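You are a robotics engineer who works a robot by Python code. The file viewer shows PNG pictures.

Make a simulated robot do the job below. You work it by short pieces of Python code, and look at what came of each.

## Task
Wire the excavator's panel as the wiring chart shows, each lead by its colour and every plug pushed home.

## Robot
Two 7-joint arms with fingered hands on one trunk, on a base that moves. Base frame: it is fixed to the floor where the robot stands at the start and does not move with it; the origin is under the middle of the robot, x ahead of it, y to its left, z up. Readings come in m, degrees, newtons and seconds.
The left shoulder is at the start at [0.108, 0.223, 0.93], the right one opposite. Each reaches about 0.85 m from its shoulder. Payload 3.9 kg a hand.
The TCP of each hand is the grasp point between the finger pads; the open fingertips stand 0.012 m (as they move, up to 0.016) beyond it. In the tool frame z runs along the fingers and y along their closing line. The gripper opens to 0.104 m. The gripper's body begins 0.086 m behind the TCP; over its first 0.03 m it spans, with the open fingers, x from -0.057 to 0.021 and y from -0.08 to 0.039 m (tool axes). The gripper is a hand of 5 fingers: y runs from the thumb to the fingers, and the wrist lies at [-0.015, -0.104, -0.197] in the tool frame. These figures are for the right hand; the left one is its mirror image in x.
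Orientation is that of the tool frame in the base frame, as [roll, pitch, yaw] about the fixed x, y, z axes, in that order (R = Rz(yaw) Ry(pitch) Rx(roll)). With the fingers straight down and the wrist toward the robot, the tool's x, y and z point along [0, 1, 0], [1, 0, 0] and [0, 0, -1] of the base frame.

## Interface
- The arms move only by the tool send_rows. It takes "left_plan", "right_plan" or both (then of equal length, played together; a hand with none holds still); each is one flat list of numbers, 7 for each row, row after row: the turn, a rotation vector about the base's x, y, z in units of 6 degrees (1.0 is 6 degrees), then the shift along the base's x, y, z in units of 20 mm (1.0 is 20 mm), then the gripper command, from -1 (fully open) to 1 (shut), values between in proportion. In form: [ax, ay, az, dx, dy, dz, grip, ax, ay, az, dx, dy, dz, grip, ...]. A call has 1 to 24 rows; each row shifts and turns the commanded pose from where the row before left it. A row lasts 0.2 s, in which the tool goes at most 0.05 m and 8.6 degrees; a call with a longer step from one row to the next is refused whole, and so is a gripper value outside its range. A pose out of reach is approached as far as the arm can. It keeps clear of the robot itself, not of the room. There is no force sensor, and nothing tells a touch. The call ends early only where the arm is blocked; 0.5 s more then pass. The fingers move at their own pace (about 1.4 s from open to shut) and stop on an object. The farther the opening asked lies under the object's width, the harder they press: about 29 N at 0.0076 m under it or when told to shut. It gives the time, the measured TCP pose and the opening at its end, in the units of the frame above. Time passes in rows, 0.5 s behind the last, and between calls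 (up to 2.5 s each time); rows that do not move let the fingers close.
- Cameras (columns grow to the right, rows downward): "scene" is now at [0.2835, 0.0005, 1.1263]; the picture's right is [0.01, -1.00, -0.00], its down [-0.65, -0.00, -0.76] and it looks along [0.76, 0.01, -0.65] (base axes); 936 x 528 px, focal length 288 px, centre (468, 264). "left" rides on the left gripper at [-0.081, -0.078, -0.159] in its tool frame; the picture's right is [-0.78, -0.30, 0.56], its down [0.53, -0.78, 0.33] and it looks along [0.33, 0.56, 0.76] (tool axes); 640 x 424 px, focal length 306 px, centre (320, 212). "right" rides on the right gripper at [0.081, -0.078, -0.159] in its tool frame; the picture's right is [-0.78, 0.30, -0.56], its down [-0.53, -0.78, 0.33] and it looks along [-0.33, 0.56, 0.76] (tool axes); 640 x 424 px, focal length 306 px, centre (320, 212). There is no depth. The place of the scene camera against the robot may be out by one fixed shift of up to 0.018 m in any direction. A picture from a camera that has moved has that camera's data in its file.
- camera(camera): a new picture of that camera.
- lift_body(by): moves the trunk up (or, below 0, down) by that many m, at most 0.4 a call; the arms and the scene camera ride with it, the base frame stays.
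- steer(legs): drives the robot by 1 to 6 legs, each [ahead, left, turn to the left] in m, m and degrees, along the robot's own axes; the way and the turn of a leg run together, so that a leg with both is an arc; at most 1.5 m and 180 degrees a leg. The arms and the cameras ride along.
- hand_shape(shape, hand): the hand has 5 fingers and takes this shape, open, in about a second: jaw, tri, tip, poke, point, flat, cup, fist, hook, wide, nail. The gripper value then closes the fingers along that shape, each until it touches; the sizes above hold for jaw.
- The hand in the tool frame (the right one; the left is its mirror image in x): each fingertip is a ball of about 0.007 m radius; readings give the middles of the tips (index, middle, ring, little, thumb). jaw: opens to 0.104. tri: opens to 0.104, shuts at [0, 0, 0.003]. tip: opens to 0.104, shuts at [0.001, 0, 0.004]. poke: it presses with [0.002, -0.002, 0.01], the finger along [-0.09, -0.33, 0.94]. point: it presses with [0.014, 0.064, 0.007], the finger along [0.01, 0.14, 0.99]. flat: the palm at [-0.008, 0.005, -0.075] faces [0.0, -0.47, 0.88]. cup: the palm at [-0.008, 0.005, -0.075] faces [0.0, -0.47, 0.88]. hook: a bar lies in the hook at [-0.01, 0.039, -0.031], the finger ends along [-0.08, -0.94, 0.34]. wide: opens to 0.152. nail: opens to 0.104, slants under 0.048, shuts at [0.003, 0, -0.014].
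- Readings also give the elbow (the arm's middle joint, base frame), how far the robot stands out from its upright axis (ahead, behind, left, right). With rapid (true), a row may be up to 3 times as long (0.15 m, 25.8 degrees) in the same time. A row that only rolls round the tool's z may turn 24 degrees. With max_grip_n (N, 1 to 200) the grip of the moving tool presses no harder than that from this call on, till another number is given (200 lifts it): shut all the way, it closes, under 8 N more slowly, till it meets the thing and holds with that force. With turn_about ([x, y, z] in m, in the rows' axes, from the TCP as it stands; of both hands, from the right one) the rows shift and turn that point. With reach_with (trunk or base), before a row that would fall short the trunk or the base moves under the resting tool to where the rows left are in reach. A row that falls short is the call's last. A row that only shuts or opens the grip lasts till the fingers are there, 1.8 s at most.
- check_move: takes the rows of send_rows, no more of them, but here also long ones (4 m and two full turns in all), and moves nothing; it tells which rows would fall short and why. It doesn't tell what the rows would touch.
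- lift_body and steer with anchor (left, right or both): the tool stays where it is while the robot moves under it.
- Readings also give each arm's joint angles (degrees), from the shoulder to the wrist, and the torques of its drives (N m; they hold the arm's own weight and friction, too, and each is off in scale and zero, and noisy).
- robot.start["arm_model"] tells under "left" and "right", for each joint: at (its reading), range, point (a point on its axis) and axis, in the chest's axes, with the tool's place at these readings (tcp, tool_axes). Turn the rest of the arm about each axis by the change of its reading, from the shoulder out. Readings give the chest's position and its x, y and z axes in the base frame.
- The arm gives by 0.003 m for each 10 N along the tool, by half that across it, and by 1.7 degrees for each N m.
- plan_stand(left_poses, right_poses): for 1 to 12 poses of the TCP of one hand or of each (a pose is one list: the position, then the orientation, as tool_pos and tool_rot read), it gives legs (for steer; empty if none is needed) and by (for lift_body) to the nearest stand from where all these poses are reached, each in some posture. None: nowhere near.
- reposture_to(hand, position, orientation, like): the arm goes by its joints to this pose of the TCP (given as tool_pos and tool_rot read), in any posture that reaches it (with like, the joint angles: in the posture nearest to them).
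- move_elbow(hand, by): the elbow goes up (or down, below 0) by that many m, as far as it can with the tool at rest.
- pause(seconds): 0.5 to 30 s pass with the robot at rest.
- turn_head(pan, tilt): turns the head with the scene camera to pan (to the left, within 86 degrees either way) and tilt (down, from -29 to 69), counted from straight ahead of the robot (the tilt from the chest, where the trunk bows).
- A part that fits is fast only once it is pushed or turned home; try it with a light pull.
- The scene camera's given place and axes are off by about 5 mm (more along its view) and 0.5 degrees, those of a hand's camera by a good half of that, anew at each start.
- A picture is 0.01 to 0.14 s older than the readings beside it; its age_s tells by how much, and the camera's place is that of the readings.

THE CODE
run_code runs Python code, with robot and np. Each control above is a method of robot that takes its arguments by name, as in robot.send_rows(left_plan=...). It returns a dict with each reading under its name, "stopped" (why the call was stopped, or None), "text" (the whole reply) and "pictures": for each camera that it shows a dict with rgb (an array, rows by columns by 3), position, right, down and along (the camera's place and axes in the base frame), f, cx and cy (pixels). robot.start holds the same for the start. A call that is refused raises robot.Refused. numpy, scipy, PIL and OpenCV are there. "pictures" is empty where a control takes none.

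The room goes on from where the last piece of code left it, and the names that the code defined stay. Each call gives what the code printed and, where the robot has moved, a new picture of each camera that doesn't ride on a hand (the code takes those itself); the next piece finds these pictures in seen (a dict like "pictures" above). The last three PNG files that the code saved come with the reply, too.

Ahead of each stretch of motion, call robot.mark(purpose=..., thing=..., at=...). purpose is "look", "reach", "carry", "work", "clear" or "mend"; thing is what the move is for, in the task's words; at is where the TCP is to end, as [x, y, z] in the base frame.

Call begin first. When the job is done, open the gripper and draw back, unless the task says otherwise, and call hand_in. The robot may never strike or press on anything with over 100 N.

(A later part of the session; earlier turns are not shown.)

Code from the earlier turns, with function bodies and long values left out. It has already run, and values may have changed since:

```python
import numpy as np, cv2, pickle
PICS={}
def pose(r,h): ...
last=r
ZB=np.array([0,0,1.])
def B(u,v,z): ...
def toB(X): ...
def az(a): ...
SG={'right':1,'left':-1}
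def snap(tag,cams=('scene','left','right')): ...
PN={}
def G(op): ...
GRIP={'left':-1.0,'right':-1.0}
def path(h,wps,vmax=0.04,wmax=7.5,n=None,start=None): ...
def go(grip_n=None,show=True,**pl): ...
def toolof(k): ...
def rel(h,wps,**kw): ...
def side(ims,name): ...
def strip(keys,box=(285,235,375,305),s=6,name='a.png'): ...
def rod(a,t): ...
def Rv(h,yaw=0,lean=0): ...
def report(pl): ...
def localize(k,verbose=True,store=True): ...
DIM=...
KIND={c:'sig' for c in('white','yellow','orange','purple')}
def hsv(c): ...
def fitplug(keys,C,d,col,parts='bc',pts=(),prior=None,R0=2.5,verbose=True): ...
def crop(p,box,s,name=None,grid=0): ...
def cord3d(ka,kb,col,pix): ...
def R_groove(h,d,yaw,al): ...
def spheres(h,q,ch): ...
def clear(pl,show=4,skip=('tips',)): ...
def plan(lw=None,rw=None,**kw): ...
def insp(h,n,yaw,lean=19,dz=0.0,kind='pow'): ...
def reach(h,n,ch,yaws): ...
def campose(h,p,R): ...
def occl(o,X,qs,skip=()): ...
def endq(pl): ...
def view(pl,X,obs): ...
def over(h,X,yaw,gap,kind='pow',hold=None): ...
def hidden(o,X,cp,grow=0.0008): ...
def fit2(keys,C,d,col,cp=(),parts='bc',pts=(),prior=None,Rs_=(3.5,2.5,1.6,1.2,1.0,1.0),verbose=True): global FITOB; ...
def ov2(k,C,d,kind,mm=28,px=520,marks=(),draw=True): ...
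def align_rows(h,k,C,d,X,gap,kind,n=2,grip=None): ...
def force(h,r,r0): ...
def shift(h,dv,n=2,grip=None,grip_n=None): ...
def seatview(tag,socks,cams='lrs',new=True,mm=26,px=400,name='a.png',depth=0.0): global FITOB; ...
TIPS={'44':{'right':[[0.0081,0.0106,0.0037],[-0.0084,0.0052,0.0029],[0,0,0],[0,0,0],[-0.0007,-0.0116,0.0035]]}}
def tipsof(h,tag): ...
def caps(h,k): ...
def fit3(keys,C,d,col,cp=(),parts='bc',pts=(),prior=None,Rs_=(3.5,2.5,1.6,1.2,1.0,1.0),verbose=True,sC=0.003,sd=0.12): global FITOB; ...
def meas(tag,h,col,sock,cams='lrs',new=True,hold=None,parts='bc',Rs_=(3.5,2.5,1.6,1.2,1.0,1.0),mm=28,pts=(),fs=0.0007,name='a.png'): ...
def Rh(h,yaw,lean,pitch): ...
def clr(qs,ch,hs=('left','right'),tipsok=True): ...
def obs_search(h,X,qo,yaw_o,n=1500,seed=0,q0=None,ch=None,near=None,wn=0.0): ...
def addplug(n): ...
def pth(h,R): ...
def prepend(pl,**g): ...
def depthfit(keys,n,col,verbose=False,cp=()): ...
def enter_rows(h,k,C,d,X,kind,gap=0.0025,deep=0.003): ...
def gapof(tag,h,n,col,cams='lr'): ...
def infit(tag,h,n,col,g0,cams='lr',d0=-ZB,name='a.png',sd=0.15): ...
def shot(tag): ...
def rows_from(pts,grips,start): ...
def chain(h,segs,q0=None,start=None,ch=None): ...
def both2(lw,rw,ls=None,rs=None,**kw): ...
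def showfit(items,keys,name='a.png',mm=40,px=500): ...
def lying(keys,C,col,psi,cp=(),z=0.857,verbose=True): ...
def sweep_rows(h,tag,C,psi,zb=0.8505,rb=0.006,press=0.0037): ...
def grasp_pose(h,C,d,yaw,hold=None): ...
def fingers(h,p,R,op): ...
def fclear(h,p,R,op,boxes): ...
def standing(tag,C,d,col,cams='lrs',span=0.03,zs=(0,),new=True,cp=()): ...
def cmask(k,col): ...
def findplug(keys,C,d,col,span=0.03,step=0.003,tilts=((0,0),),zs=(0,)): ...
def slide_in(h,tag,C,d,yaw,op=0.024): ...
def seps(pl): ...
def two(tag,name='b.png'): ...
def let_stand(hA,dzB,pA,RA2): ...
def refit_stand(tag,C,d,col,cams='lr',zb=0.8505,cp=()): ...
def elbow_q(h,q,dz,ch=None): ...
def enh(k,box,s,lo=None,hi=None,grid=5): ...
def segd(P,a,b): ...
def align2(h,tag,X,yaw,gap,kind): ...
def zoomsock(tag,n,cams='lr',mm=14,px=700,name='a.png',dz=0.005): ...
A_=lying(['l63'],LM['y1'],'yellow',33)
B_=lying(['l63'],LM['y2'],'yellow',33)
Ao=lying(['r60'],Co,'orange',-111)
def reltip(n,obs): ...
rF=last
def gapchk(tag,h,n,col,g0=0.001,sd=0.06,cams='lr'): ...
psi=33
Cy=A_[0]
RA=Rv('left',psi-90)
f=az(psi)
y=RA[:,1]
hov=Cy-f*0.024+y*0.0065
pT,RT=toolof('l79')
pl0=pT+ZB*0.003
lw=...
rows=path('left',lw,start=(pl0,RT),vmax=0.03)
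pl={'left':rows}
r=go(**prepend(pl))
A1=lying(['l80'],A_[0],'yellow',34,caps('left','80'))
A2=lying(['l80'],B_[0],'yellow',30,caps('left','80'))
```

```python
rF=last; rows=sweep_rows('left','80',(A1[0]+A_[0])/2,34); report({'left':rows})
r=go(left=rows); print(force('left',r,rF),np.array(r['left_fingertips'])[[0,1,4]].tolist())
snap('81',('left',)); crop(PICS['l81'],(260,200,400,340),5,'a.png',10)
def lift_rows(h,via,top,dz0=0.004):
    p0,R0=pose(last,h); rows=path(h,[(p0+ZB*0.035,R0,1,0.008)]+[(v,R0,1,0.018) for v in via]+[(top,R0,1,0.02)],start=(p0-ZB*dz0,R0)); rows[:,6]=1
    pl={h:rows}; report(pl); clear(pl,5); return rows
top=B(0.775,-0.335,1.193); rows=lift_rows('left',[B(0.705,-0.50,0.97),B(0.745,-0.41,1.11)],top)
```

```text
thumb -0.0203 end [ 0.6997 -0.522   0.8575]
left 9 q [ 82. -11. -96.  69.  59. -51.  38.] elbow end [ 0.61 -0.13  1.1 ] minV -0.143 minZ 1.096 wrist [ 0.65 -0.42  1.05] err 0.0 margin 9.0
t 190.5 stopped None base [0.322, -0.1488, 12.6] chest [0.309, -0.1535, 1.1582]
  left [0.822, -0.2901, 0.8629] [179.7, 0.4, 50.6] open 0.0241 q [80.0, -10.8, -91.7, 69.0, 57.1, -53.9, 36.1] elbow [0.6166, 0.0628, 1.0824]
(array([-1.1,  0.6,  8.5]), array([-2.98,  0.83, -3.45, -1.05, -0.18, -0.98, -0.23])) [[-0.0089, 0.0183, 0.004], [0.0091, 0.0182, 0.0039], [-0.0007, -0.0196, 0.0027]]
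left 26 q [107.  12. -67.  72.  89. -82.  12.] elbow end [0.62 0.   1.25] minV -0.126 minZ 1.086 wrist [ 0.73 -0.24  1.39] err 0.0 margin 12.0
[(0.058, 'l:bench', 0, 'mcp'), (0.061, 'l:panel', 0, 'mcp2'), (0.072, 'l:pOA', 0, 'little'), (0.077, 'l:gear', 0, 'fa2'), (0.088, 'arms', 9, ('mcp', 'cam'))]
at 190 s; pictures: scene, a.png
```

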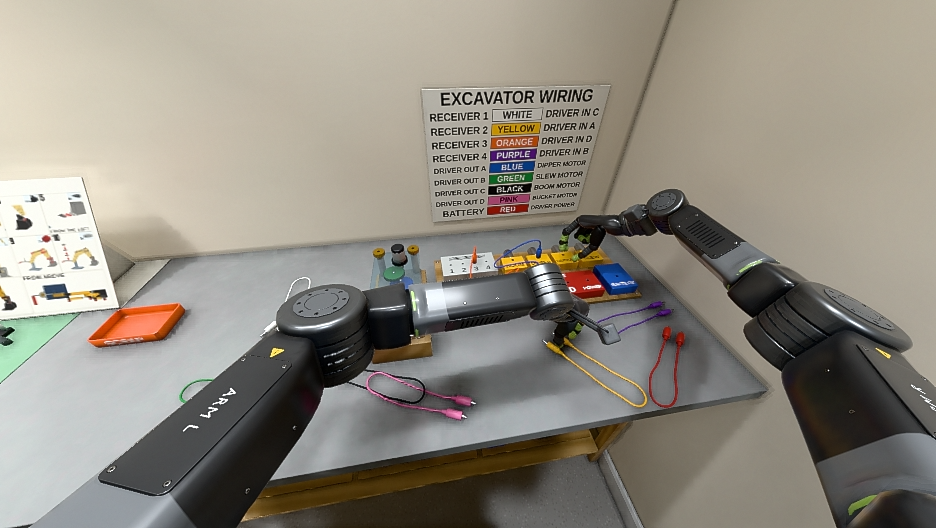

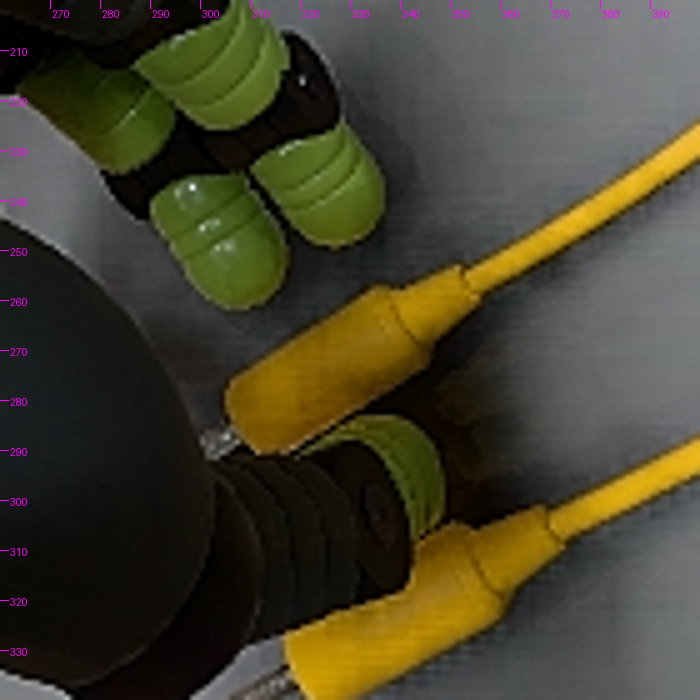

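```python
localize('l81',verbose=False); TIPS['81']={'left':last['left_fingertips']}
A1=lying(['l81'],A1[0],'yellow',34,caps('left','81')); t,R=toolof('l81'); ct=R.T@(A1[0]-t); print(ct.round(4),(R.T@A1[1]).round(2))
t6,R6=toolof('r60'); print('orange was',(R6.T@(Ao[0]-t6)).round(4))
```

```text
fit n [45] rms 0.37 C [ 0.6972 -0.5186  0.857 ] d [0.815 0.579 0.006] sd mm [0.33 0.12 0.46] deg [0.5 0.9]
[ 0.0025 -0.0031  0.0057] [ 1.   -0.04 -0.01]
orange was [-0.0017 -0.0033  0.0059]
at 190 s; pictures: none, as the robot has not moved
```

```python
r=go(left=np.array([[0,0,0,0,0,0,1.0]]),grip_n=7); print(np.array(r['left_fingertips'])[[0,1,4]].tolist())
snap('82',('left',))
if r['left_opening']>0.004:
    robot.mark(purpose='carry',thing='yellow lead',at=[float(x) for x in top])
    r=go(left=rows); print(np.array(r['left_fingertips'])[[0,1,4]].tolist())
```

```text
t 191.2 stopped None base [0.322, -0.1488, 12.6] chest [0.3086, -0.153, 1.1582]
  left [0.8208, -0.2888, 0.8625] [179.8, 0.4, 50.6] open 0.0099 q [80.0, -10.8, -91.6, 68.9, 57.3, -54.1, 35.9] elbow [0.6202, 0.0631, 1.086]
[[-0.0084, 0.0104, 0.0038], [0.0088, 0.01, 0.0041], [-0.0018, -0.0196, 0.0038]]
t 197.7 stopped None base [0.322, -0.1488, 12.6] chest [0.3097, -0.152, 1.1588]
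  left [0.8408, -0.0863, 1.1913] [179.5, 0.1, 50.5] open 0.004 q [110.4, 13.8, -73.1, 73.8, 93.5, -77.7, 12.3] elbow [0.5839, 0.2004, 1.2586]
[[-0.0085, 0.008, 0.0035], [0.0088, 0.0076, 0.0043], [-0.0014, -0.014, 0.0046]]
at 198 s; pictures: scene
```

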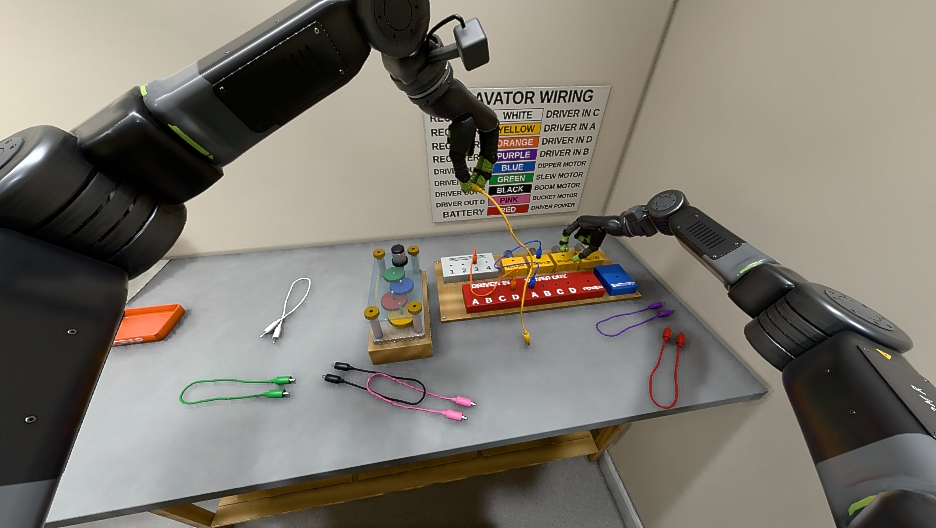

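```python
C,d=standing('83',B(0.685,-0.425,0.877),B(-0.15,-0.15,-0.97),'yellow',cams='ls',span=0.05)
strip(['l82','l83'],(280,225,370,305),6,'c.png'); two('83')
```

```text
coarse 1.83 [ 0.705 -0.437  0.877] [ 0.15 -0.29 -0.95]
fit n [32, 35] rms 1.04 C [ 0.7033 -0.4367  0.8765] d [ 0.121 -0.249 -0.961] sd mm [0.33 0.25 1.14] deg [0.7 1.4]
tip z 0.8503 tilt 16.1
at 198 s; pictures: a.png, c.png, b.png
```

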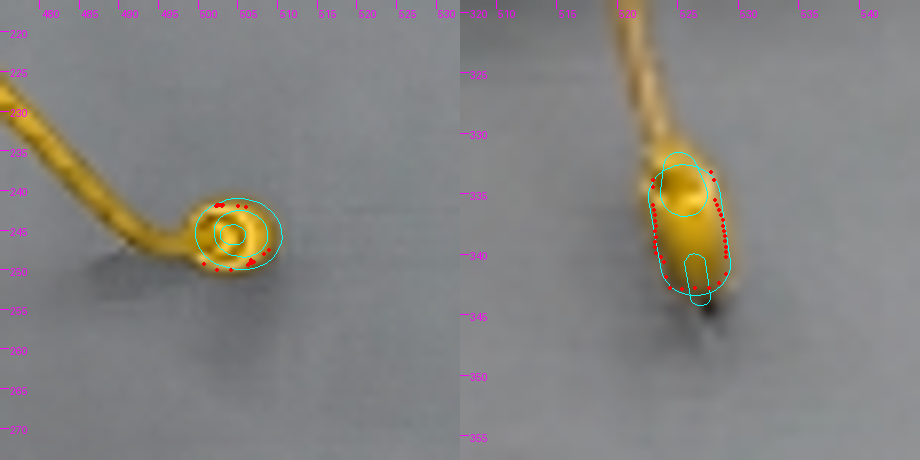

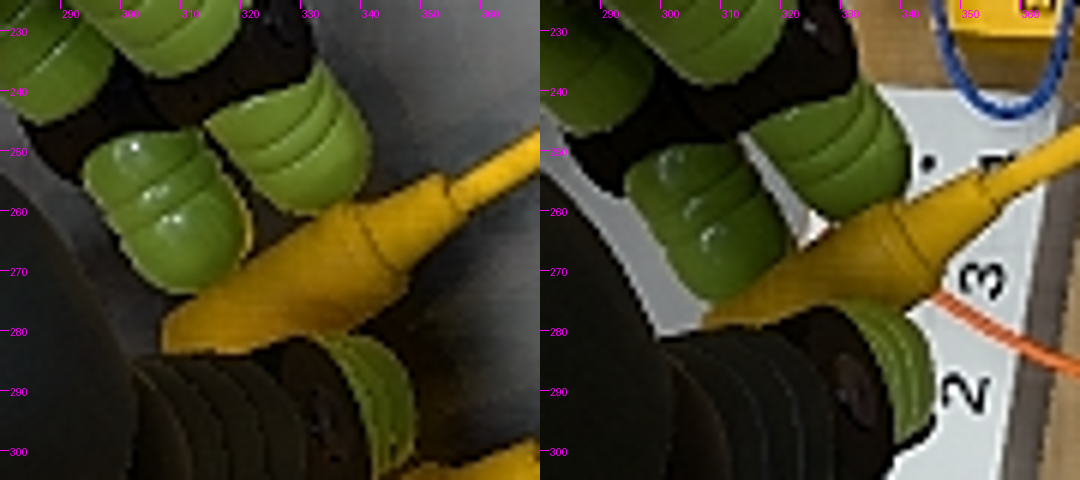

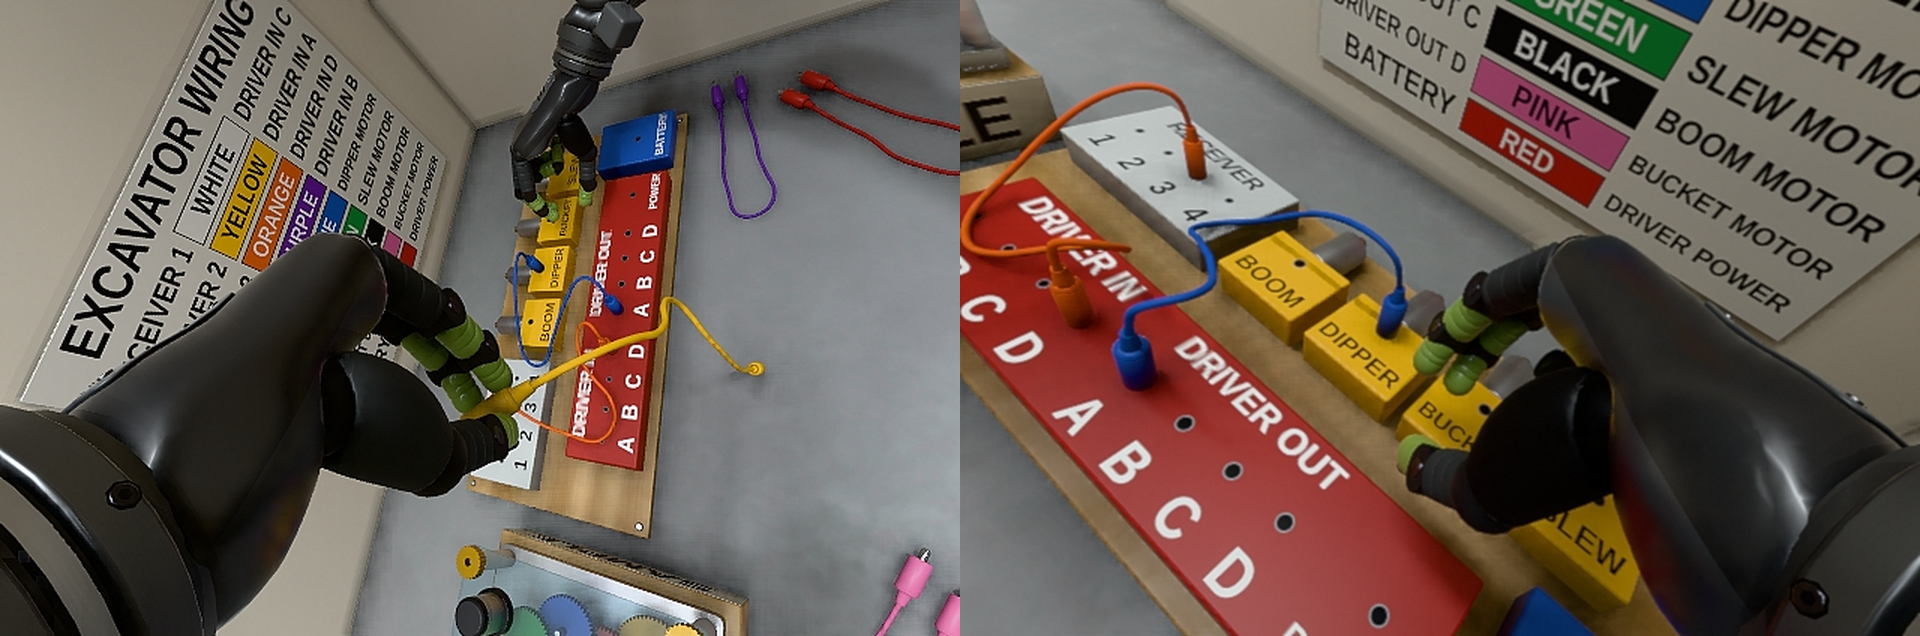

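```python
NAT={'left':(np.array([-0.0012,0.0005,0.0065]),np.array([0.22,-0.06,0.973])),'right':(np.array([0.0012,0.0005,0.0065]),np.array([-0.22,-0.06,0.973]))}
def pregrasp(h,C,d,yaw,back=0.04):
    tg,Rg=grasp_pose(h,C,d,yaw); b=-Rg[:,0]*SG[h]; b=b-ZB*b[2]; return tg+b*back+ZB*0.012,Rg,tg
p0,R0=pose(last,'right')
for yaw in (-10,-25):
    pre,Rg,tg=pregrasp('right',C,d,yaw)
    pl=plan(None,[(B(0.83,-0.585,0.965),Rh('right',0,10,8)),(pre+B(0.025,-0.035,0.045),Rg,G(0.03)),(pre,Rg,G(0.03),0.02)],vmax=0.03); print(toB(pre),toB(Rg[:,2]))
```

```text
right 12 q [ 77.  59. -92. 132.  24. -77.  85.] elbow end [ 0.43 -0.75  1.1 ] minV -0.765 minZ 1.102 wrist [ 0.55 -0.47  1.07] err 0.0 margin 12.0
[(0.012, 'r:wallR', 5, 'elbow'), (0.051, 'r:pDipper', 0, 'fing'), (0.065, 'r:pOA', 5, 'tips'), (0.083, 'r:bench', 11, 'thenar')]
[ 0.6963 -0.4773  0.8947] [ 0.2121 -0.0393 -0.9764]
right 13 q [ 76.  52. -94. 134.  18. -93. 101.] elbow end [ 0.45 -0.73  1.09] minV -0.763 minZ 1.091 wrist [ 0.53 -0.44  1.06] err 0.0 margin 9.0
[(0.014, 'r:wallR', 6, 'elbow'), (0.051, 'r:pDipper', 0, 'fing'), (0.065, 'r:pOA', 5, 'tips'), (0.08, 'r:bench', 12, 'thenar')]
[ 0.686  -0.4744  0.8946] [ 0.2621 -0.0684 -0.9626]
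at 198 s; pictures: none, as the robot has not moved
```

```python
pre,Rg,tg=pregrasp('right',C,d,-15)
w1=[(B(0.83,-0.585,0.965),Rh('right',0,10,8)),(pre+B(0.025,-0.035,0.045),Rg,G(0.03)),(pre,Rg,G(0.03),0.02)]
w2=[(B(0.85,-0.585,0.975),Rh('right',-5,2,3)),(B(0.765,-0.52,0.975),Rh('right',-15,-3,3),G(0.03)),(pre+B(0.015,-0.005,0.03),Rh('right',-15,0,8)),(pre,Rg,G(0.03),0.02)]
chain('right',[('w2',w2)])
for dz in (-0.05,-0.09):
    q2=elbow_q('right',last['right_joint angles'],dz); chain('right',[('w1',w1)],q0=q2); chain('right',[('w2',w2)],q0=q2)
```

```text
r w2 q [  84.   56. -101.  133.   22.  -80.   95.] elbow [ 0.44 -0.74  1.12] minV -0.74 minZ 1.1 err 0.0 margin 11.0
elbow [ 0.506 -0.66   1.046] q [ 66.  34. -27.  44.  84. -72. -30.] minV -0.691
r w1 q [ 35.  47. -45. 133.  13. -91.  63.] elbow [ 0.39 -0.7   0.97] minV -0.729 minZ 0.97 err 0.0 margin 11.0
r w2 q [ 41.  50. -52. 133.  15. -90.  68.] elbow [ 0.39 -0.71  0.99] minV -0.714 minZ 0.99 err 0.0 margin 11.0
elbow [ 0.533 -0.603  1.024] q [ 64.  20.  12.  44.  48. -86. -37.] minV -0.691
r w1 q [ 14.   9. -11. 133.  -5. -94.  18.] elbow [ 0.34 -0.52  0.84] minV -0.598 minZ 0.84 err 0.0 margin 11.0
r w2 q [ 15.  14. -14. 133.  -3. -94.  24.] elbow [ 0.35 -0.55  0.85] minV -0.599 minZ 0.85 err 0.0 margin 2.0
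at 198 s; pictures: none, as the robot has not moved
```

```python
pl=plan(None,w2,vmax=0.033)
robot.mark(purpose='reach',thing='yellow lead, second plug',at=[float(x) for x in tg])
r=go(**pl)
```

```text
right 14 q [  84.   56. -101.  133.   22.  -80.   95.] elbow end [ 0.44 -0.74  1.12] minV -0.74 minZ 1.103 wrist [ 0.54 -0.46  1.06] err 0.0 margin 11.0
[(0.037, 'r:wallR', 13, 'elbow'), (0.05, 'r:pDipper', 0, 'fing'), (0.056, 'r:pOA', 7, 'tips'), (0.074, 'arms', 8, ('tips', 'cam'))]
t 201.3 stopped None base [0.322, -0.1488, 12.6] chest [0.3094, -0.1523, 1.1576]
  right [0.801, -0.247, 0.8967] [166.6, -0.1, 95.5] open 0.0307 q [83.3, 56.3, -100.0, 133.1, 22.4, -80.7, 94.4] elbow [0.6407, -0.572, 1.1215]
at 201 s; pictures: scene
```

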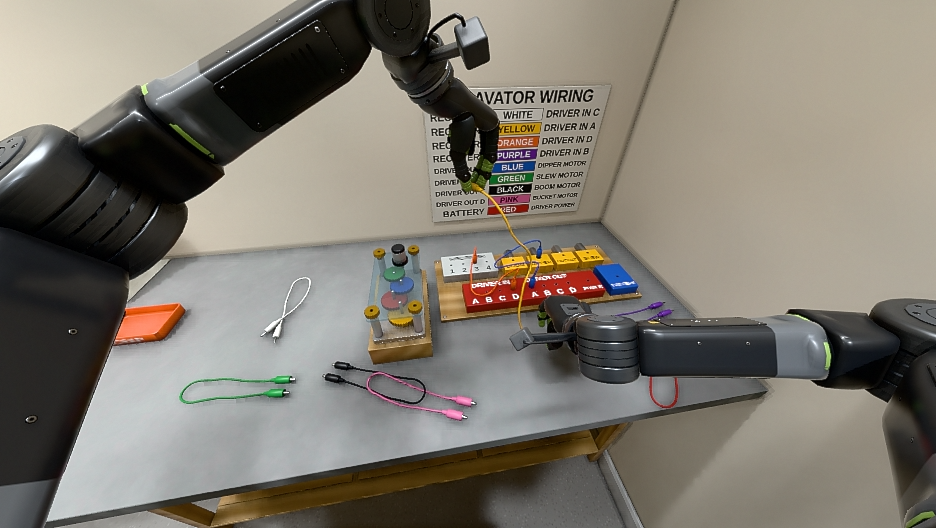

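```python
C,d=standing('84',C,d,'yellow',cams='lrs',span=0.008)
rows,tg=slide_in('right','84',C,d,-15)
```

```text
coarse 1.92 [ 0.7053 -0.4347  0.8765] [ 0.12 -0.25 -0.96]
fit n [38, 45, 14] rms 0.86 C [ 0.7042 -0.4346  0.8764] d [ 0.01  -0.308 -0.951] sd mm [0.13 0.09 0.3 ] deg [0.2 0.5]
tip z 0.8505 tilt 17.9
target [ 0.7026 -0.4349  0.8828] z [ 0.12 -0.11 -0.99] {'driver': np.float64(0.0521), 'board': np.float64(0.0545)}
right 5 q [ 84.  43. -99. 126.  30. -89.  94.] elbow end [ 0.5  -0.69  1.11] minV -0.731 minZ 1.113 wrist [ 0.57 -0.4   1.06] err 0.0 margin 12.0
[(0.046, 'r:wallR', 0, 'elbow'), (0.071, 'r:bench', 3, 'thenar'), (0.076, 'r:pID', 4, 'fing'), (0.078, 'r:panel', 4, 'mcp')]
at 201 s; pictures: a.png
```

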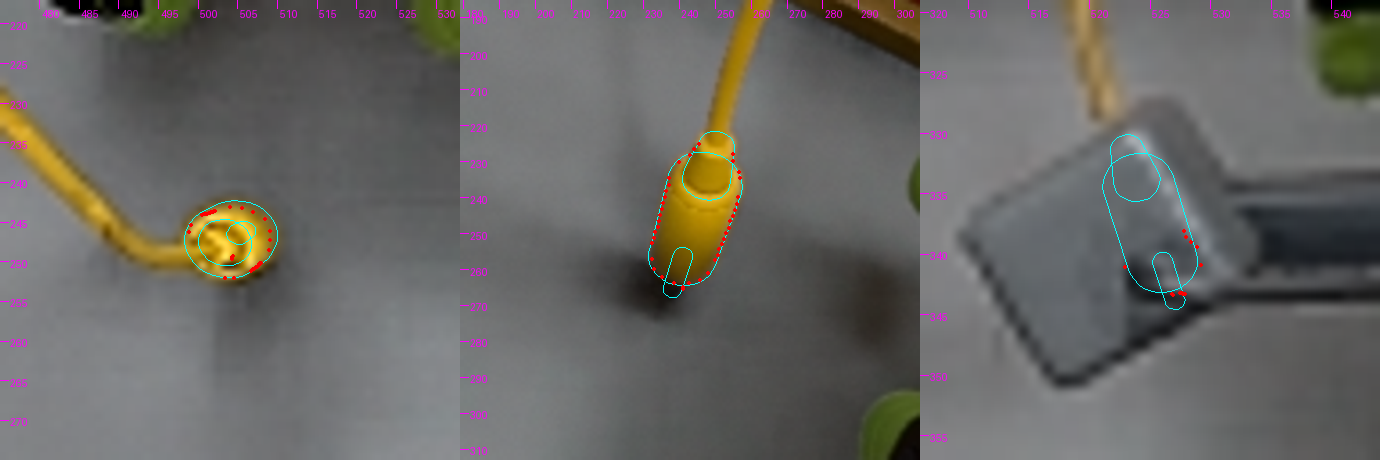

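```python
r=go(right=rows); snap('85',('right',))
r=go(right=np.array([[0,0,0,0,0,0,1.0]]),grip_n=10); print(np.array(r['right_fingertips'])[[0,1,4]].tolist())
snap('86',('right',)); strip(['r85','r86'],(265,215,365,315),6)
p0,R0=pose(last,'right'); pl0,RA=pose(last,'left'); RB=Rv('right',-25,4)
rw=[(p0+B(-0.004,-0.012,0.035),R0),(B(0.685,-0.475,0.99),RB),(B(0.675,-0.48,1.07),RB),(B(0.665,-0.47,1.09),RB,None,0.005)]
lw=[(B(0.775,-0.305,1.13),RA),(B(0.775,-0.305,1.04),RA),(B(0.755,-0.335,0.95),RA),(B(0.73,-0.35,0.877),RA)]
pl=both2(lw,rw,vmax=0.019); seps(pl)
```

```text
t 202.8 stopped None base [0.322, -0.1488, 12.6] chest [0.3096, -0.1519, 1.1574]
  right [0.8015, -0.2056, 0.884] [171.6, 4.7, 94.1] open 0.0239 q [84.4, 43.5, -99.6, 126.0, 30.4, -89.0, 94.6] elbow [0.6845, -0.5152, 1.1184]
t 204.2 stopped None base [0.322, -0.1488, 12.6] chest [0.3096, -0.152, 1.1574]
  right [0.8015, -0.2053, 0.8838] [171.6, 4.7, 94.1] open 0.0002 q [84.3, 43.5, -99.7, 126.0, 30.4, -89.0, 94.6] elbow [0.6817, -0.5138, 1.1132]
[[0.0088, 0.004, 0.0042], [-0.0091, 0.003, 0.004], [0.0004, -0.0079, 0.0026]]
left 19 q [ 81.  19. -90.  96.  60. -54.  32.] elbow end [0.62 0.04 1.09] minV 0.022 minZ 1.093 wrist [ 0.68 -0.25  1.07] err 0.0 margin 38.0
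right 19 q [ 107.   52.  -78.  128.   73. -102.   91.] elbow end [ 0.45 -0.73  1.21] minV -0.735 minZ 1.119 wrist [ 0.55 -0.45  1.28] err 0.0 margin 13.0
[(0.02, 'l:gear', 18, 'cuff'), (0.042, 'arms', 9, ('cam', 'cam')), (0.042, 'r:wallR', 8, 'elbow'), (0.051, 'l:panel', 18, 'mcp2'), (0.069, 'l:bench', 18, 'mcp')]
sep [0.32, 0.3, 0.28, 0.26, 0.24, 0.23, 0.21, 0.2, 0.2, 0.2, 0.2, 0.2, 0.2, 0.21, 0.22, 0.23, 0.24, 0.25, 0.25]
zL [1.18, 1.17, 1.15, 1.13, 1.11, 1.1, 1.08, 1.06, 1.04, 1.02, 1.0, 0.99, 0.97, 0.95, 0.94, 0.92, 0.9, 0.88, 0.88]
zR [0.89, 0.91, 0.92, 0.94, 0.95, 0.97, 0.98, 1.0, 1.01, 1.03, 1.05, 1.06, 1.07, 1.08, 1.08, 1.09, 1.09, 1.09, 1.09]
at 205 s; pictures: scene, a.png
```

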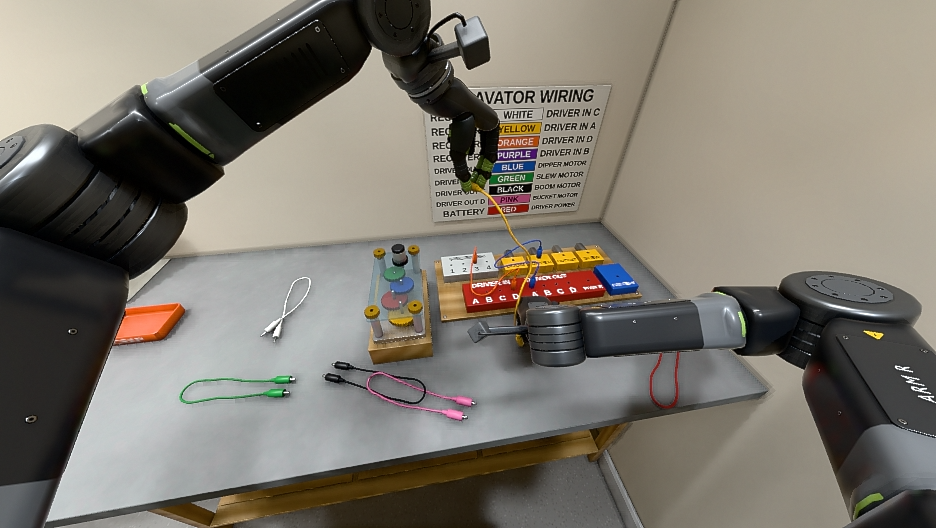

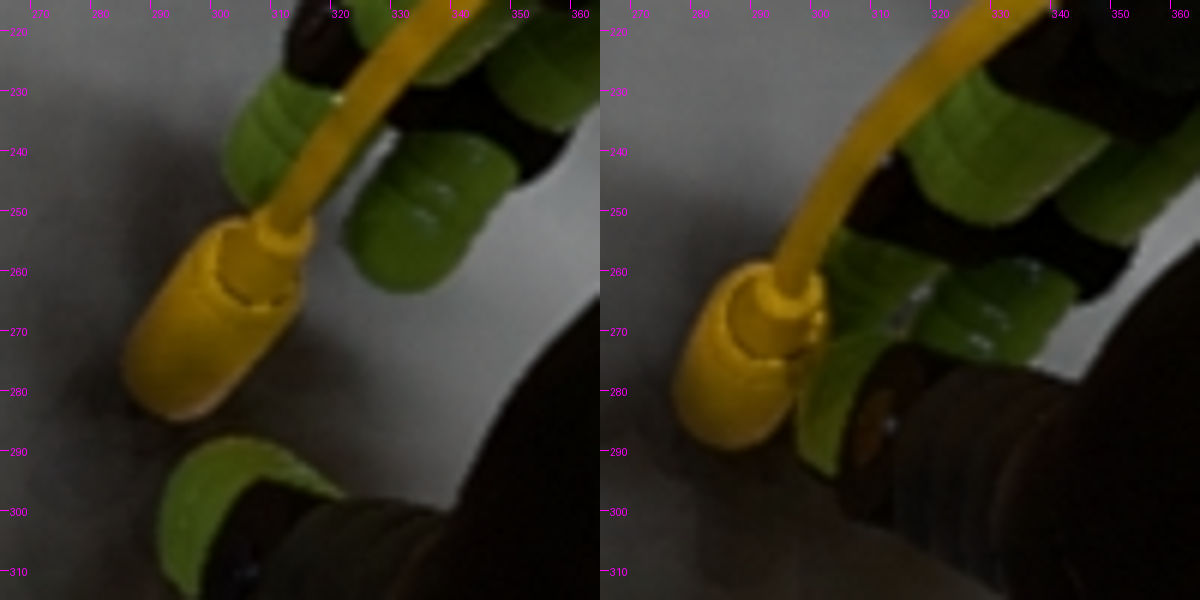

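```python
robot.mark(purpose='mend',thing='yellow lead, second plug',at=[float(x) for x in tg])
p0,R0=pose(last,'right'); Rn=R0@rod([0,1,0],np.radians(12))
rows=path('right',[(p0,Rn,G(0.03))],wmax=4); report({'right':rows}); clear({'right':rows}); print(toB(Rn[:,2]))
```

```text
right 4 q [ 81.  52. -98. 128.  27. -75.  98.] elbow end [ 0.46 -0.73  1.11] minV -0.725 minZ 1.109 wrist [ 0.56 -0.45  1.06] err 0.0 margin 16.0
[(0.052, 'r:wallR', 3, 'elbow'), (0.07, 'r:bench', 3, 'thenar'), (0.077, 'r:pID', 0, 'fing'), (0.078, 'r:panel', 0, 'mcp')]
[ 0.1685  0.0916 -0.9814]
at 205 s; pictures: none, as the robot has not moved
```

```python
r=go(right=rows)
```

```text
t 206.2 stopped None base [0.322, -0.1488, 12.6] chest [0.3095, -0.1522, 1.1574]
  right [0.8006, -0.205, 0.8822] [171.8, -7.0, 95.7] open 0.0288 q [81.0, 51.6, -96.9, 128.2, 27.6, -76.0, 97.2] elbow [0.6578, -0.5509, 1.1073]
at 206 s; pictures: scene
```

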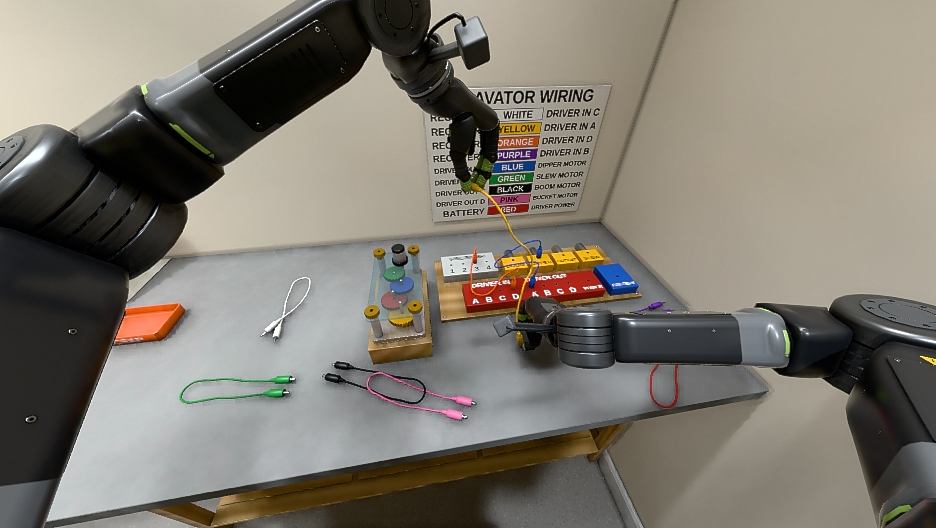

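```python
C,d=standing('87',C,d,'yellow',cams='r',span=0.016); C,d=refit_stand('87',C,d,'yellow',cams='r',cp=caps('right','87'))
t,R=toolof('r87'); print('in tool',(R.T@(C-t)).round(4),(R.T@d).round(3)); two('87')
```

```text
coarse 1.0 [ 0.7002 -0.4226  0.8764] [ 0.16 -0.3  -0.94]
fit n [41] rms 0.47 C [ 0.6992 -0.4217  0.8774] d [-0.085 -0.196 -0.977] sd mm [0.64 0.28 1.05] deg [0.7 0.6]
tip z 0.8508 tilt 12.4
fit n [41] rms 0.44 C [ 0.6992 -0.4217  0.8775] d [-0.085 -0.197 -0.977] sd mm [0.31 0.13 0.45] deg [0.6 0.5]
in tool [ 0.0117 -0.007   0.0058] [-0.326 -0.178  0.928]
at 206 s; pictures: a.png, b.png
```

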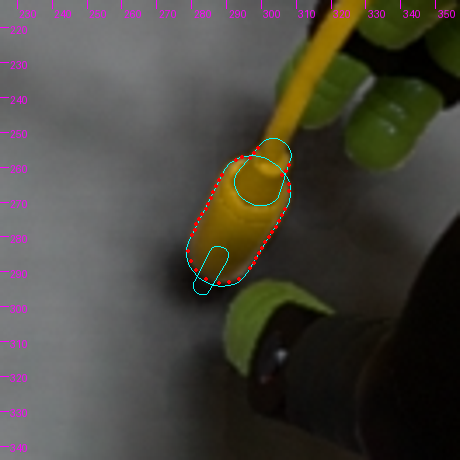

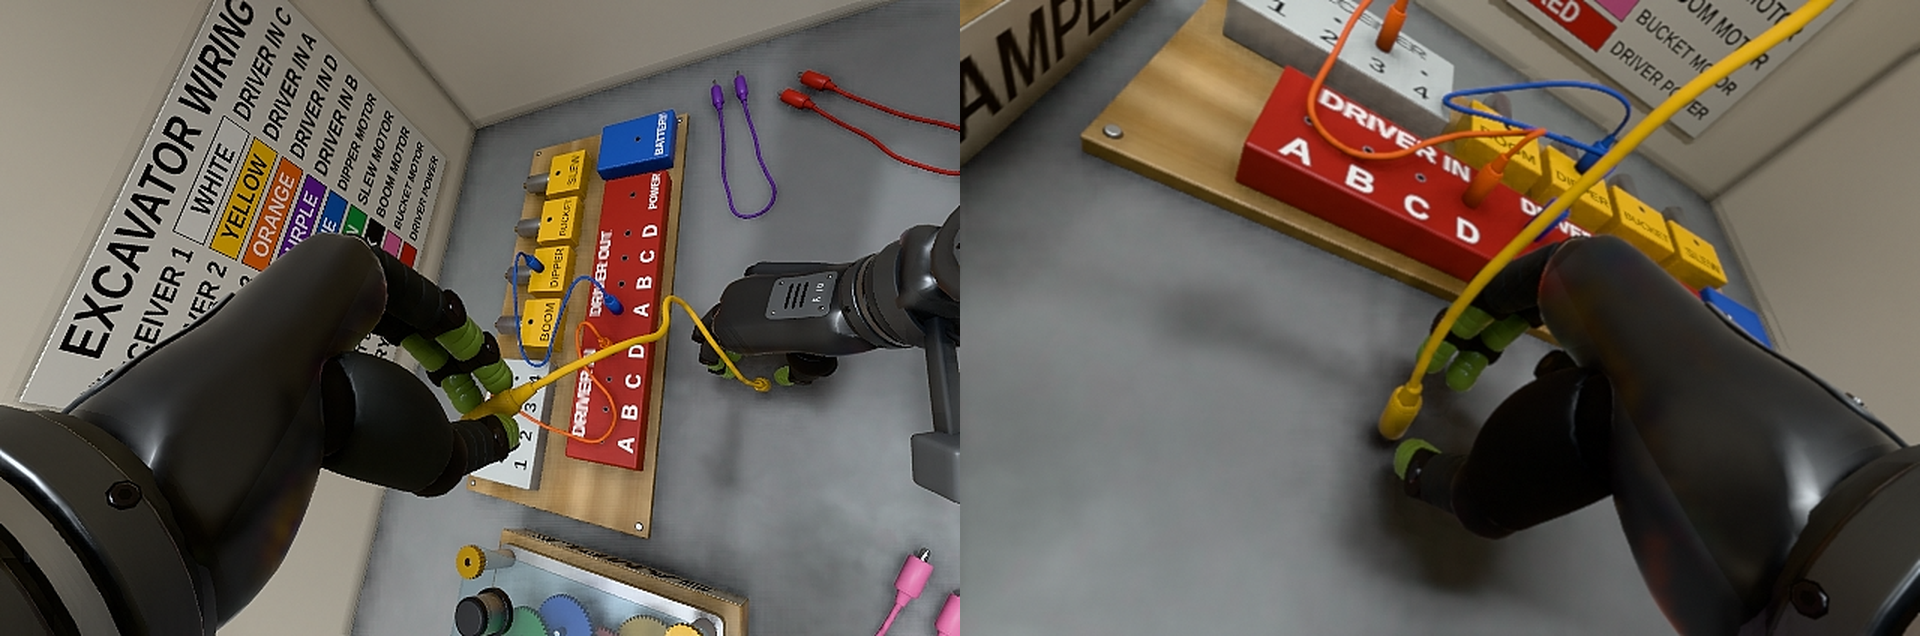

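```python
def check_close(h,tag,C,d,col,tol=0.0028,zb=0.8505):
    shot(tag); K=[h[0]+tag]; Cc,dc=findplug(K,C,d,col,0.01,0.001); D=DIM[KIND[col]]
    Cc,dc=fit3(K,Cc,dc,col,caps(h,tag),parts='bc',sd=0.2,prior=lambda C,d:((C+d*(D['lb']/2+D['lp']))[2]-zb-0.0004)/0.0007)
    t,R=toolof(K[0]); ct,dt=R.T@(Cc-t),R.T@dc; m=ct+dt*(0.0037-ct[2])/dt[2]; print('at the fingertips',(m[:2]*1000).round(1),'centre z',ct[2].round(4),dt.round(2))
    ims=[ov2(K[0],Cc,dc,KIND[col],mm=36,px=520)]
    ok=abs(m[0]-0.0008*SG[h])<tol and abs(m[1])<0.0035
    if ok:
        r=go(grip_n=10,**{h:np.array([[0,0,0,0,0,0,1.0]])}); print(np.array(r[h+'_fingertips'])[[0,1,4]].tolist()); snap(tag+'c',(h,)); PN[h[0]+tag+'c']=PN.get(K[0],np.zeros(6))
        ims.append(ov2(h[0]+tag+'c',Cc,dc,KIND[col],mm=36,px=520,draw=False))
    side(ims,'a.png'); return ok,Cc,dc
dv=C-R@np.array([0.0015,0.0005,0.0065])-t
r=go(right=rel('right',[(dv*0.5+R[:,1]*-0.002,None,None,0.006),(dv,None,G(0.024),0.006)]))
ok,C,d=check_close('right','88',C,d,'yellow')
```

```text
t 207.5 stopped None base [0.322, -0.1488, 12.6] chest [0.3095, -0.1521, 1.1574]
  right [0.7931, -0.1958, 0.8844] [171.8, -7.0, 95.7] open 0.0254 q [80.6, 50.0, -96.6, 129.3, 27.4, -78.4, 98.4] elbow [0.6615, -0.5448, 1.1041]
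coarse 0.98 [ 0.7022 -0.4227  0.8775] [-0.09 -0.2  -0.98]
fit n [36] rms 0.64 C [ 0.6986 -0.4212  0.8782] d [-0.051 -0.206 -0.977] sd mm [0.43 0.19 0.6 ] deg [0.7 0.6]
at the fingertips [4.  0.9] centre z 0.007 [-0.33 -0.14  0.93]
at 207 s; pictures: scene, a.png
```

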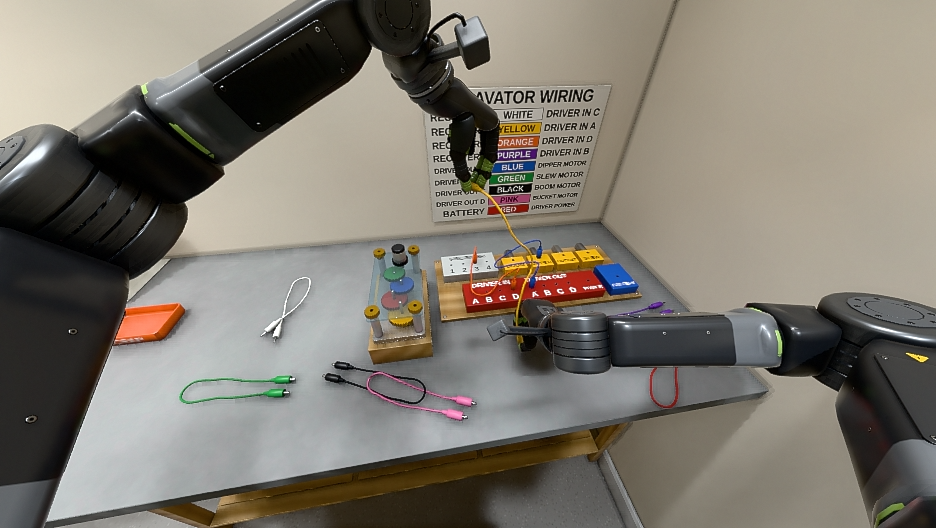

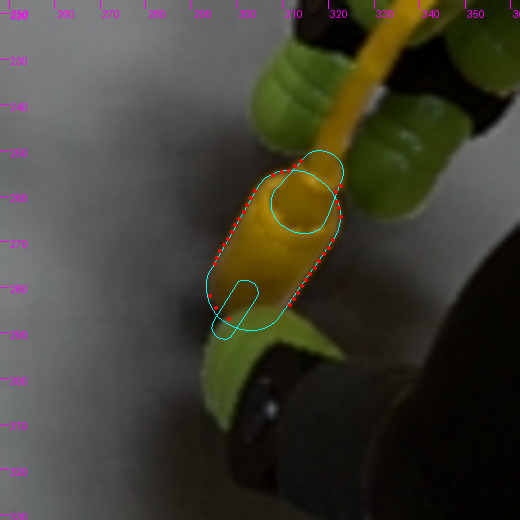

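```python
t,R=toolof('r88'); dv=R@np.array([0.0037,0.0004,0]); rows=np.zeros((2,7)); rows[:,3:6]=dv/0.04; rows[:,6]=G(0.02)
r=go(right=rows); ok,C,d=check_close('right','89',C,d,'yellow')
```

```text
t 208.2 stopped None base [0.322, -0.1488, 12.6] chest [0.3095, -0.1521, 1.1574]
  right [0.7906, -0.192, 0.8835] [171.8, -6.9, 95.7] open 0.0192 q [80.5, 49.2, -96.5, 128.9, 27.4, -78.9, 98.6] elbow [0.6632, -0.5411, 1.1074]
coarse 0.98 [ 0.7026 -0.4212  0.8782] [-0.05 -0.21 -0.98]
fit n [36] rms 0.45 C [ 0.6989 -0.4207  0.8778] d [-0.071 -0.218 -0.973] sd mm [0.53 0.23 0.63] deg [1.3 1.1]
at the fingertips [0.1 0.3] centre z 0.0059 [-0.34 -0.16  0.93]
t 209.3 stopped None base [0.322, -0.1488, 12.6] chest [0.3095, -0.1521, 1.1573]
  right [0.7906, -0.1922, 0.8834] [171.8, -6.9, 95.7] open 0.0039 q [80.5, 49.2, -96.5, 128.9, 27.4, -78.9, 98.6] elbow [0.6632, -0.5411, 1.1074]
[[0.0084, 0.0063, 0.0035], [-0.0079, 0.0097, 0.0042], [0.0006, -0.0092, 0.0036]]
at 210 s; pictures: scene, a.png
```

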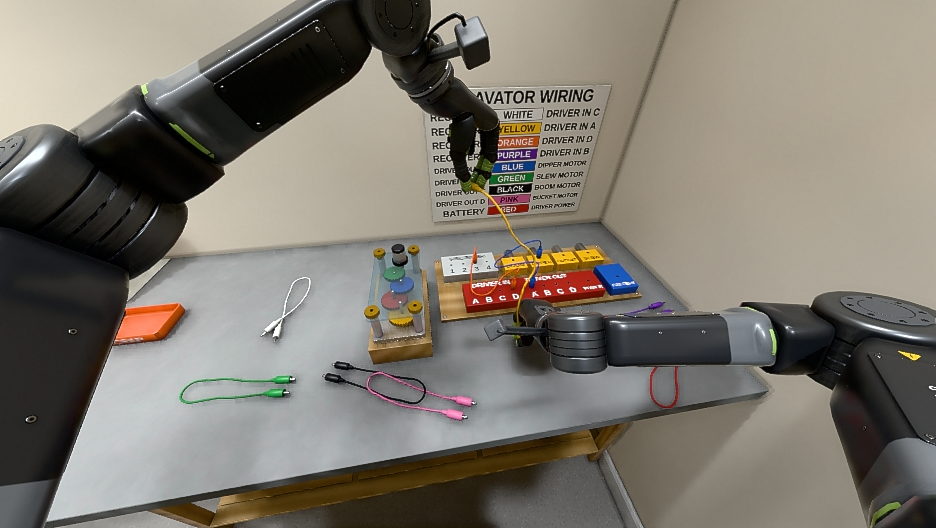

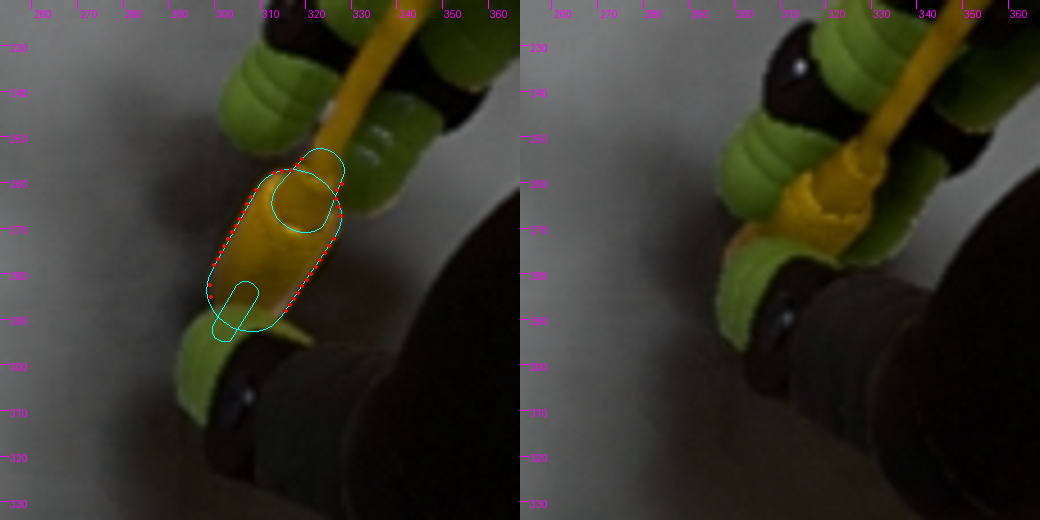

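```python
p0,R0=pose(last,'right'); pl0,RA=pose(last,'left'); RB=Rv('right',-22,6)
rw=[(p0+B(-0.004,-0.014,0.035),R0),(B(0.685,-0.475,0.99),RB),(B(0.675,-0.48,1.07),RB),(B(0.665,-0.473,1.09),RB,None,0.005)]
lw=[(B(0.775,-0.305,1.13),RA),(B(0.775,-0.305,1.04),RA),(B(0.755,-0.34,0.95),RA),(B(0.727,-0.355,0.877),RA)]
pl=both2(lw,rw,vmax=0.019); seps(pl)
robot.mark(purpose='carry',thing='yellow lead',at=[float(x) for x in rw[-1][0]])
r=go(**pl); print(np.array(r['left_fingertips'])[[0,1,4]].tolist(),np.array(r['right_fingertips'])[[0,1,4]].tolist(),toB(np.array(r['right_elbow'])))
```

```text
left 19 q [ 82.  18. -91.  96.  59. -54.  33.] elbow end [0.62 0.04 1.09] minV 0.022 minZ 1.093 wrist [ 0.68 -0.26  1.07] err 0.0 margin 38.0
right 19 q [107.  56. -78. 128.  73. -98.  88.] elbow end [ 0.44 -0.74  1.21] minV -0.742 minZ 1.108 wrist [ 0.55 -0.47  1.28] err 0.0 margin 12.0
[(0.024, 'l:gear', 18, 'flange'), (0.035, 'r:wallR', 10, 'elbow'), (0.05, 'arms', 9, ('cam', 'cam')), (0.052, 'l:panel', 18, 'mcp2'), (0.069, 'l:bench', 18, 'mcp')]
sep [0.32, 0.29, 0.27, 0.25, 0.24, 0.22, 0.21, 0.2, 0.2, 0.19, 0.19, 0.2, 0.2, 0.2, 0.21, 0.22, 0.24, 0.25, 0.25]
zL [1.18, 1.17, 1.15, 1.13, 1.11, 1.09, 1.08, 1.06, 1.04, 1.02, 1.0, 0.99, 0.97, 0.95, 0.94, 0.92, 0.9, 0.88, 0.88]
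zR [0.89, 0.91, 0.92, 0.94, 0.95, 0.96, 0.98, 0.99, 1.01, 1.03, 1.05, 1.06, 1.07, 1.08, 1.08, 1.09, 1.09, 1.09, 1.09]
t 213.8 stopped None base [0.322, -0.1488, 12.6] chest [0.3077, -0.1539, 1.16]
  left [0.798, -0.1211, 0.8774] [179.5, 0.1, 50.5] open 0.0034 q [81.8, 18.4, -91.2, 96.2, 59.5, -53.5, 33.3] elbow [0.5834, 0.2227, 1.0978]
  right [0.7774, -0.2533, 1.0908] [179.9, -6.0, 85.4] open 0.0028 q [107.5, 55.6, -79.0, 127.9, 73.4, -96.9, 87.9] elbow [0.6388, -0.5715, 1.212]
[[-0.0093, 0.007, 0.004], [0.0089, 0.0064, 0.0043], [-0.0004, -0.015, 0.004]] [[0.0093, 0.0032, 0.0029], [-0.0087, 0.0089, 0.0034], [0.0024, -0.0078, 0.0016]] [ 0.4387 -0.7364  1.212 ]
at 214 s; pictures: scene
```

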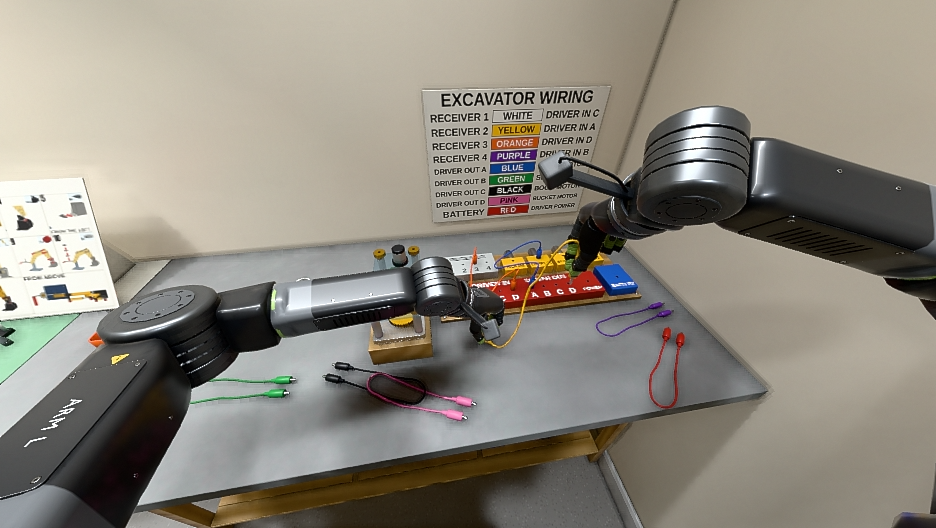

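```python
shot('90'); two('90')
```

```text
at 214 s; pictures: b.png
```

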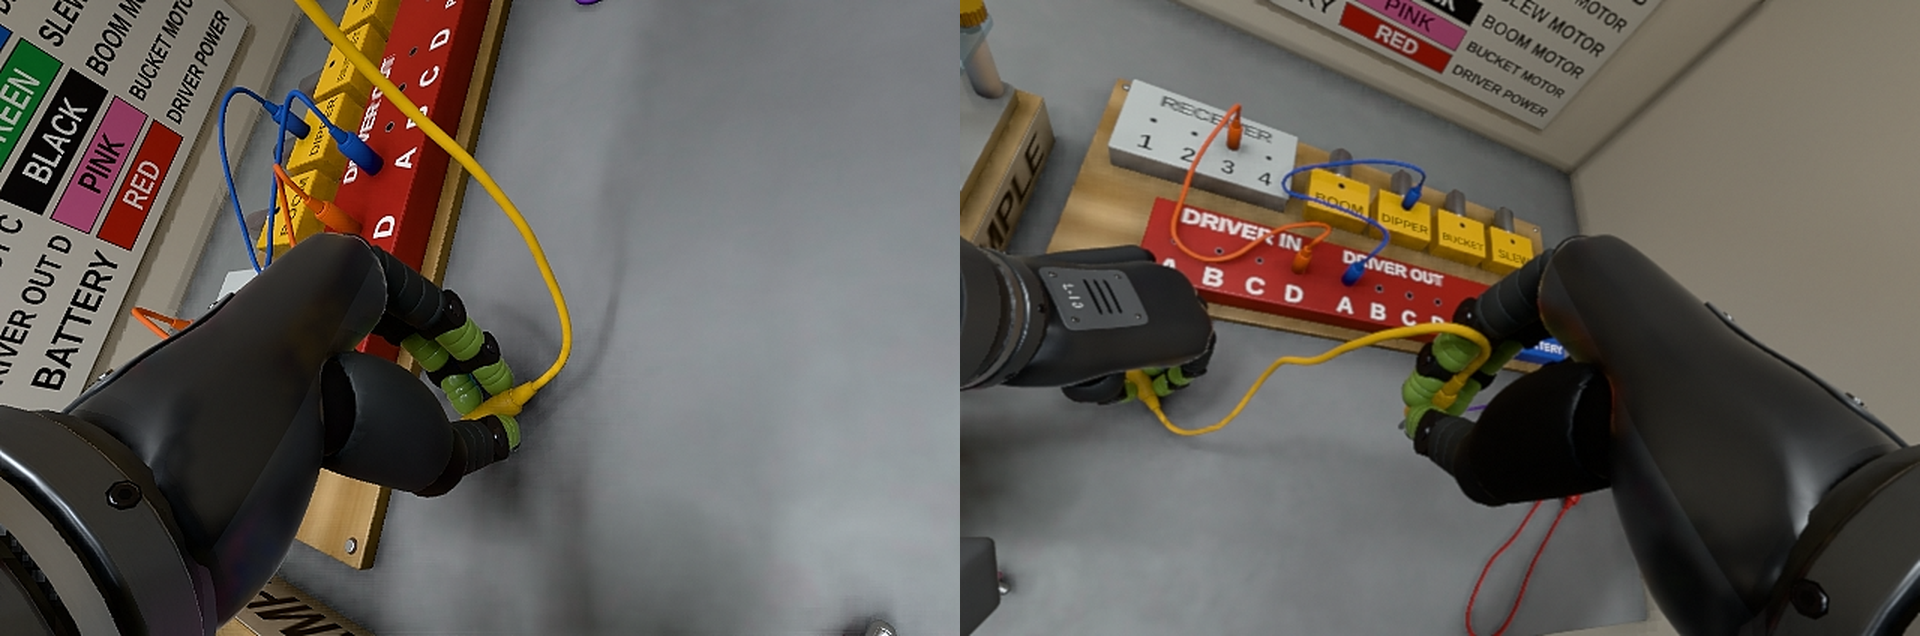

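```python
pl=let_stand('left',0.052,B(0.722,-0.335,0.90),Rv('left',-35,3))
robot.mark(purpose='reach',thing='yellow lead, first plug',at=[float(x) for x in B(0.70,-0.38,0.882)])
r=go(**pl); print(np.array(r['right_fingertips'])[[0,1,4]].tolist())
```

```text
left 6 q [ 82.  20. -88. 103.  50. -67.  61.] elbow end [0.62 0.05 1.1 ] minV 0.04 minZ 1.097 wrist [ 0.65 -0.26  1.1 ] err 0.0 margin 41.0
right 6 q [ 113.   53.  -76.  123.   80. -101.   85.] elbow end [ 0.44 -0.73  1.24] minV -0.738 minZ 1.215 wrist [ 0.55 -0.47  1.34] err 0.0 margin 14.0
[(0.027, 'l:gear', 1, 'cuff'), (0.039, 'r:wallR', 0, 'elbow'), (0.057, 'l:panel', 0, 'mcp2'), (0.073, 'l:bench', 0, 'mcp'), (0.083, 'l:pID', 0, 'fing')]
t 216.7 stopped None base [0.322, -0.1488, 12.6] chest [0.3077, -0.1523, 1.1578]
  left [0.7901, -0.104, 0.8996] [180.0, 2.7, 72.5] open 0.0335 q [82.8, 19.6, -89.1, 103.4, 49.9, -67.1, 60.9] elbow [0.5814, 0.2317, 1.1022]
  right [0.7788, -0.2532, 1.1421] [179.9, -6.0, 85.4] open 0.0028 q [113.6, 53.3, -75.9, 122.3, 79.8, -101.0, 84.3] elbow [0.6392, -0.5631, 1.2353]
[[0.0093, 0.0032, 0.0029], [-0.0087, 0.0089, 0.0034], [0.0024, -0.0078, 0.0016]]
at 217 s; pictures: scene
```

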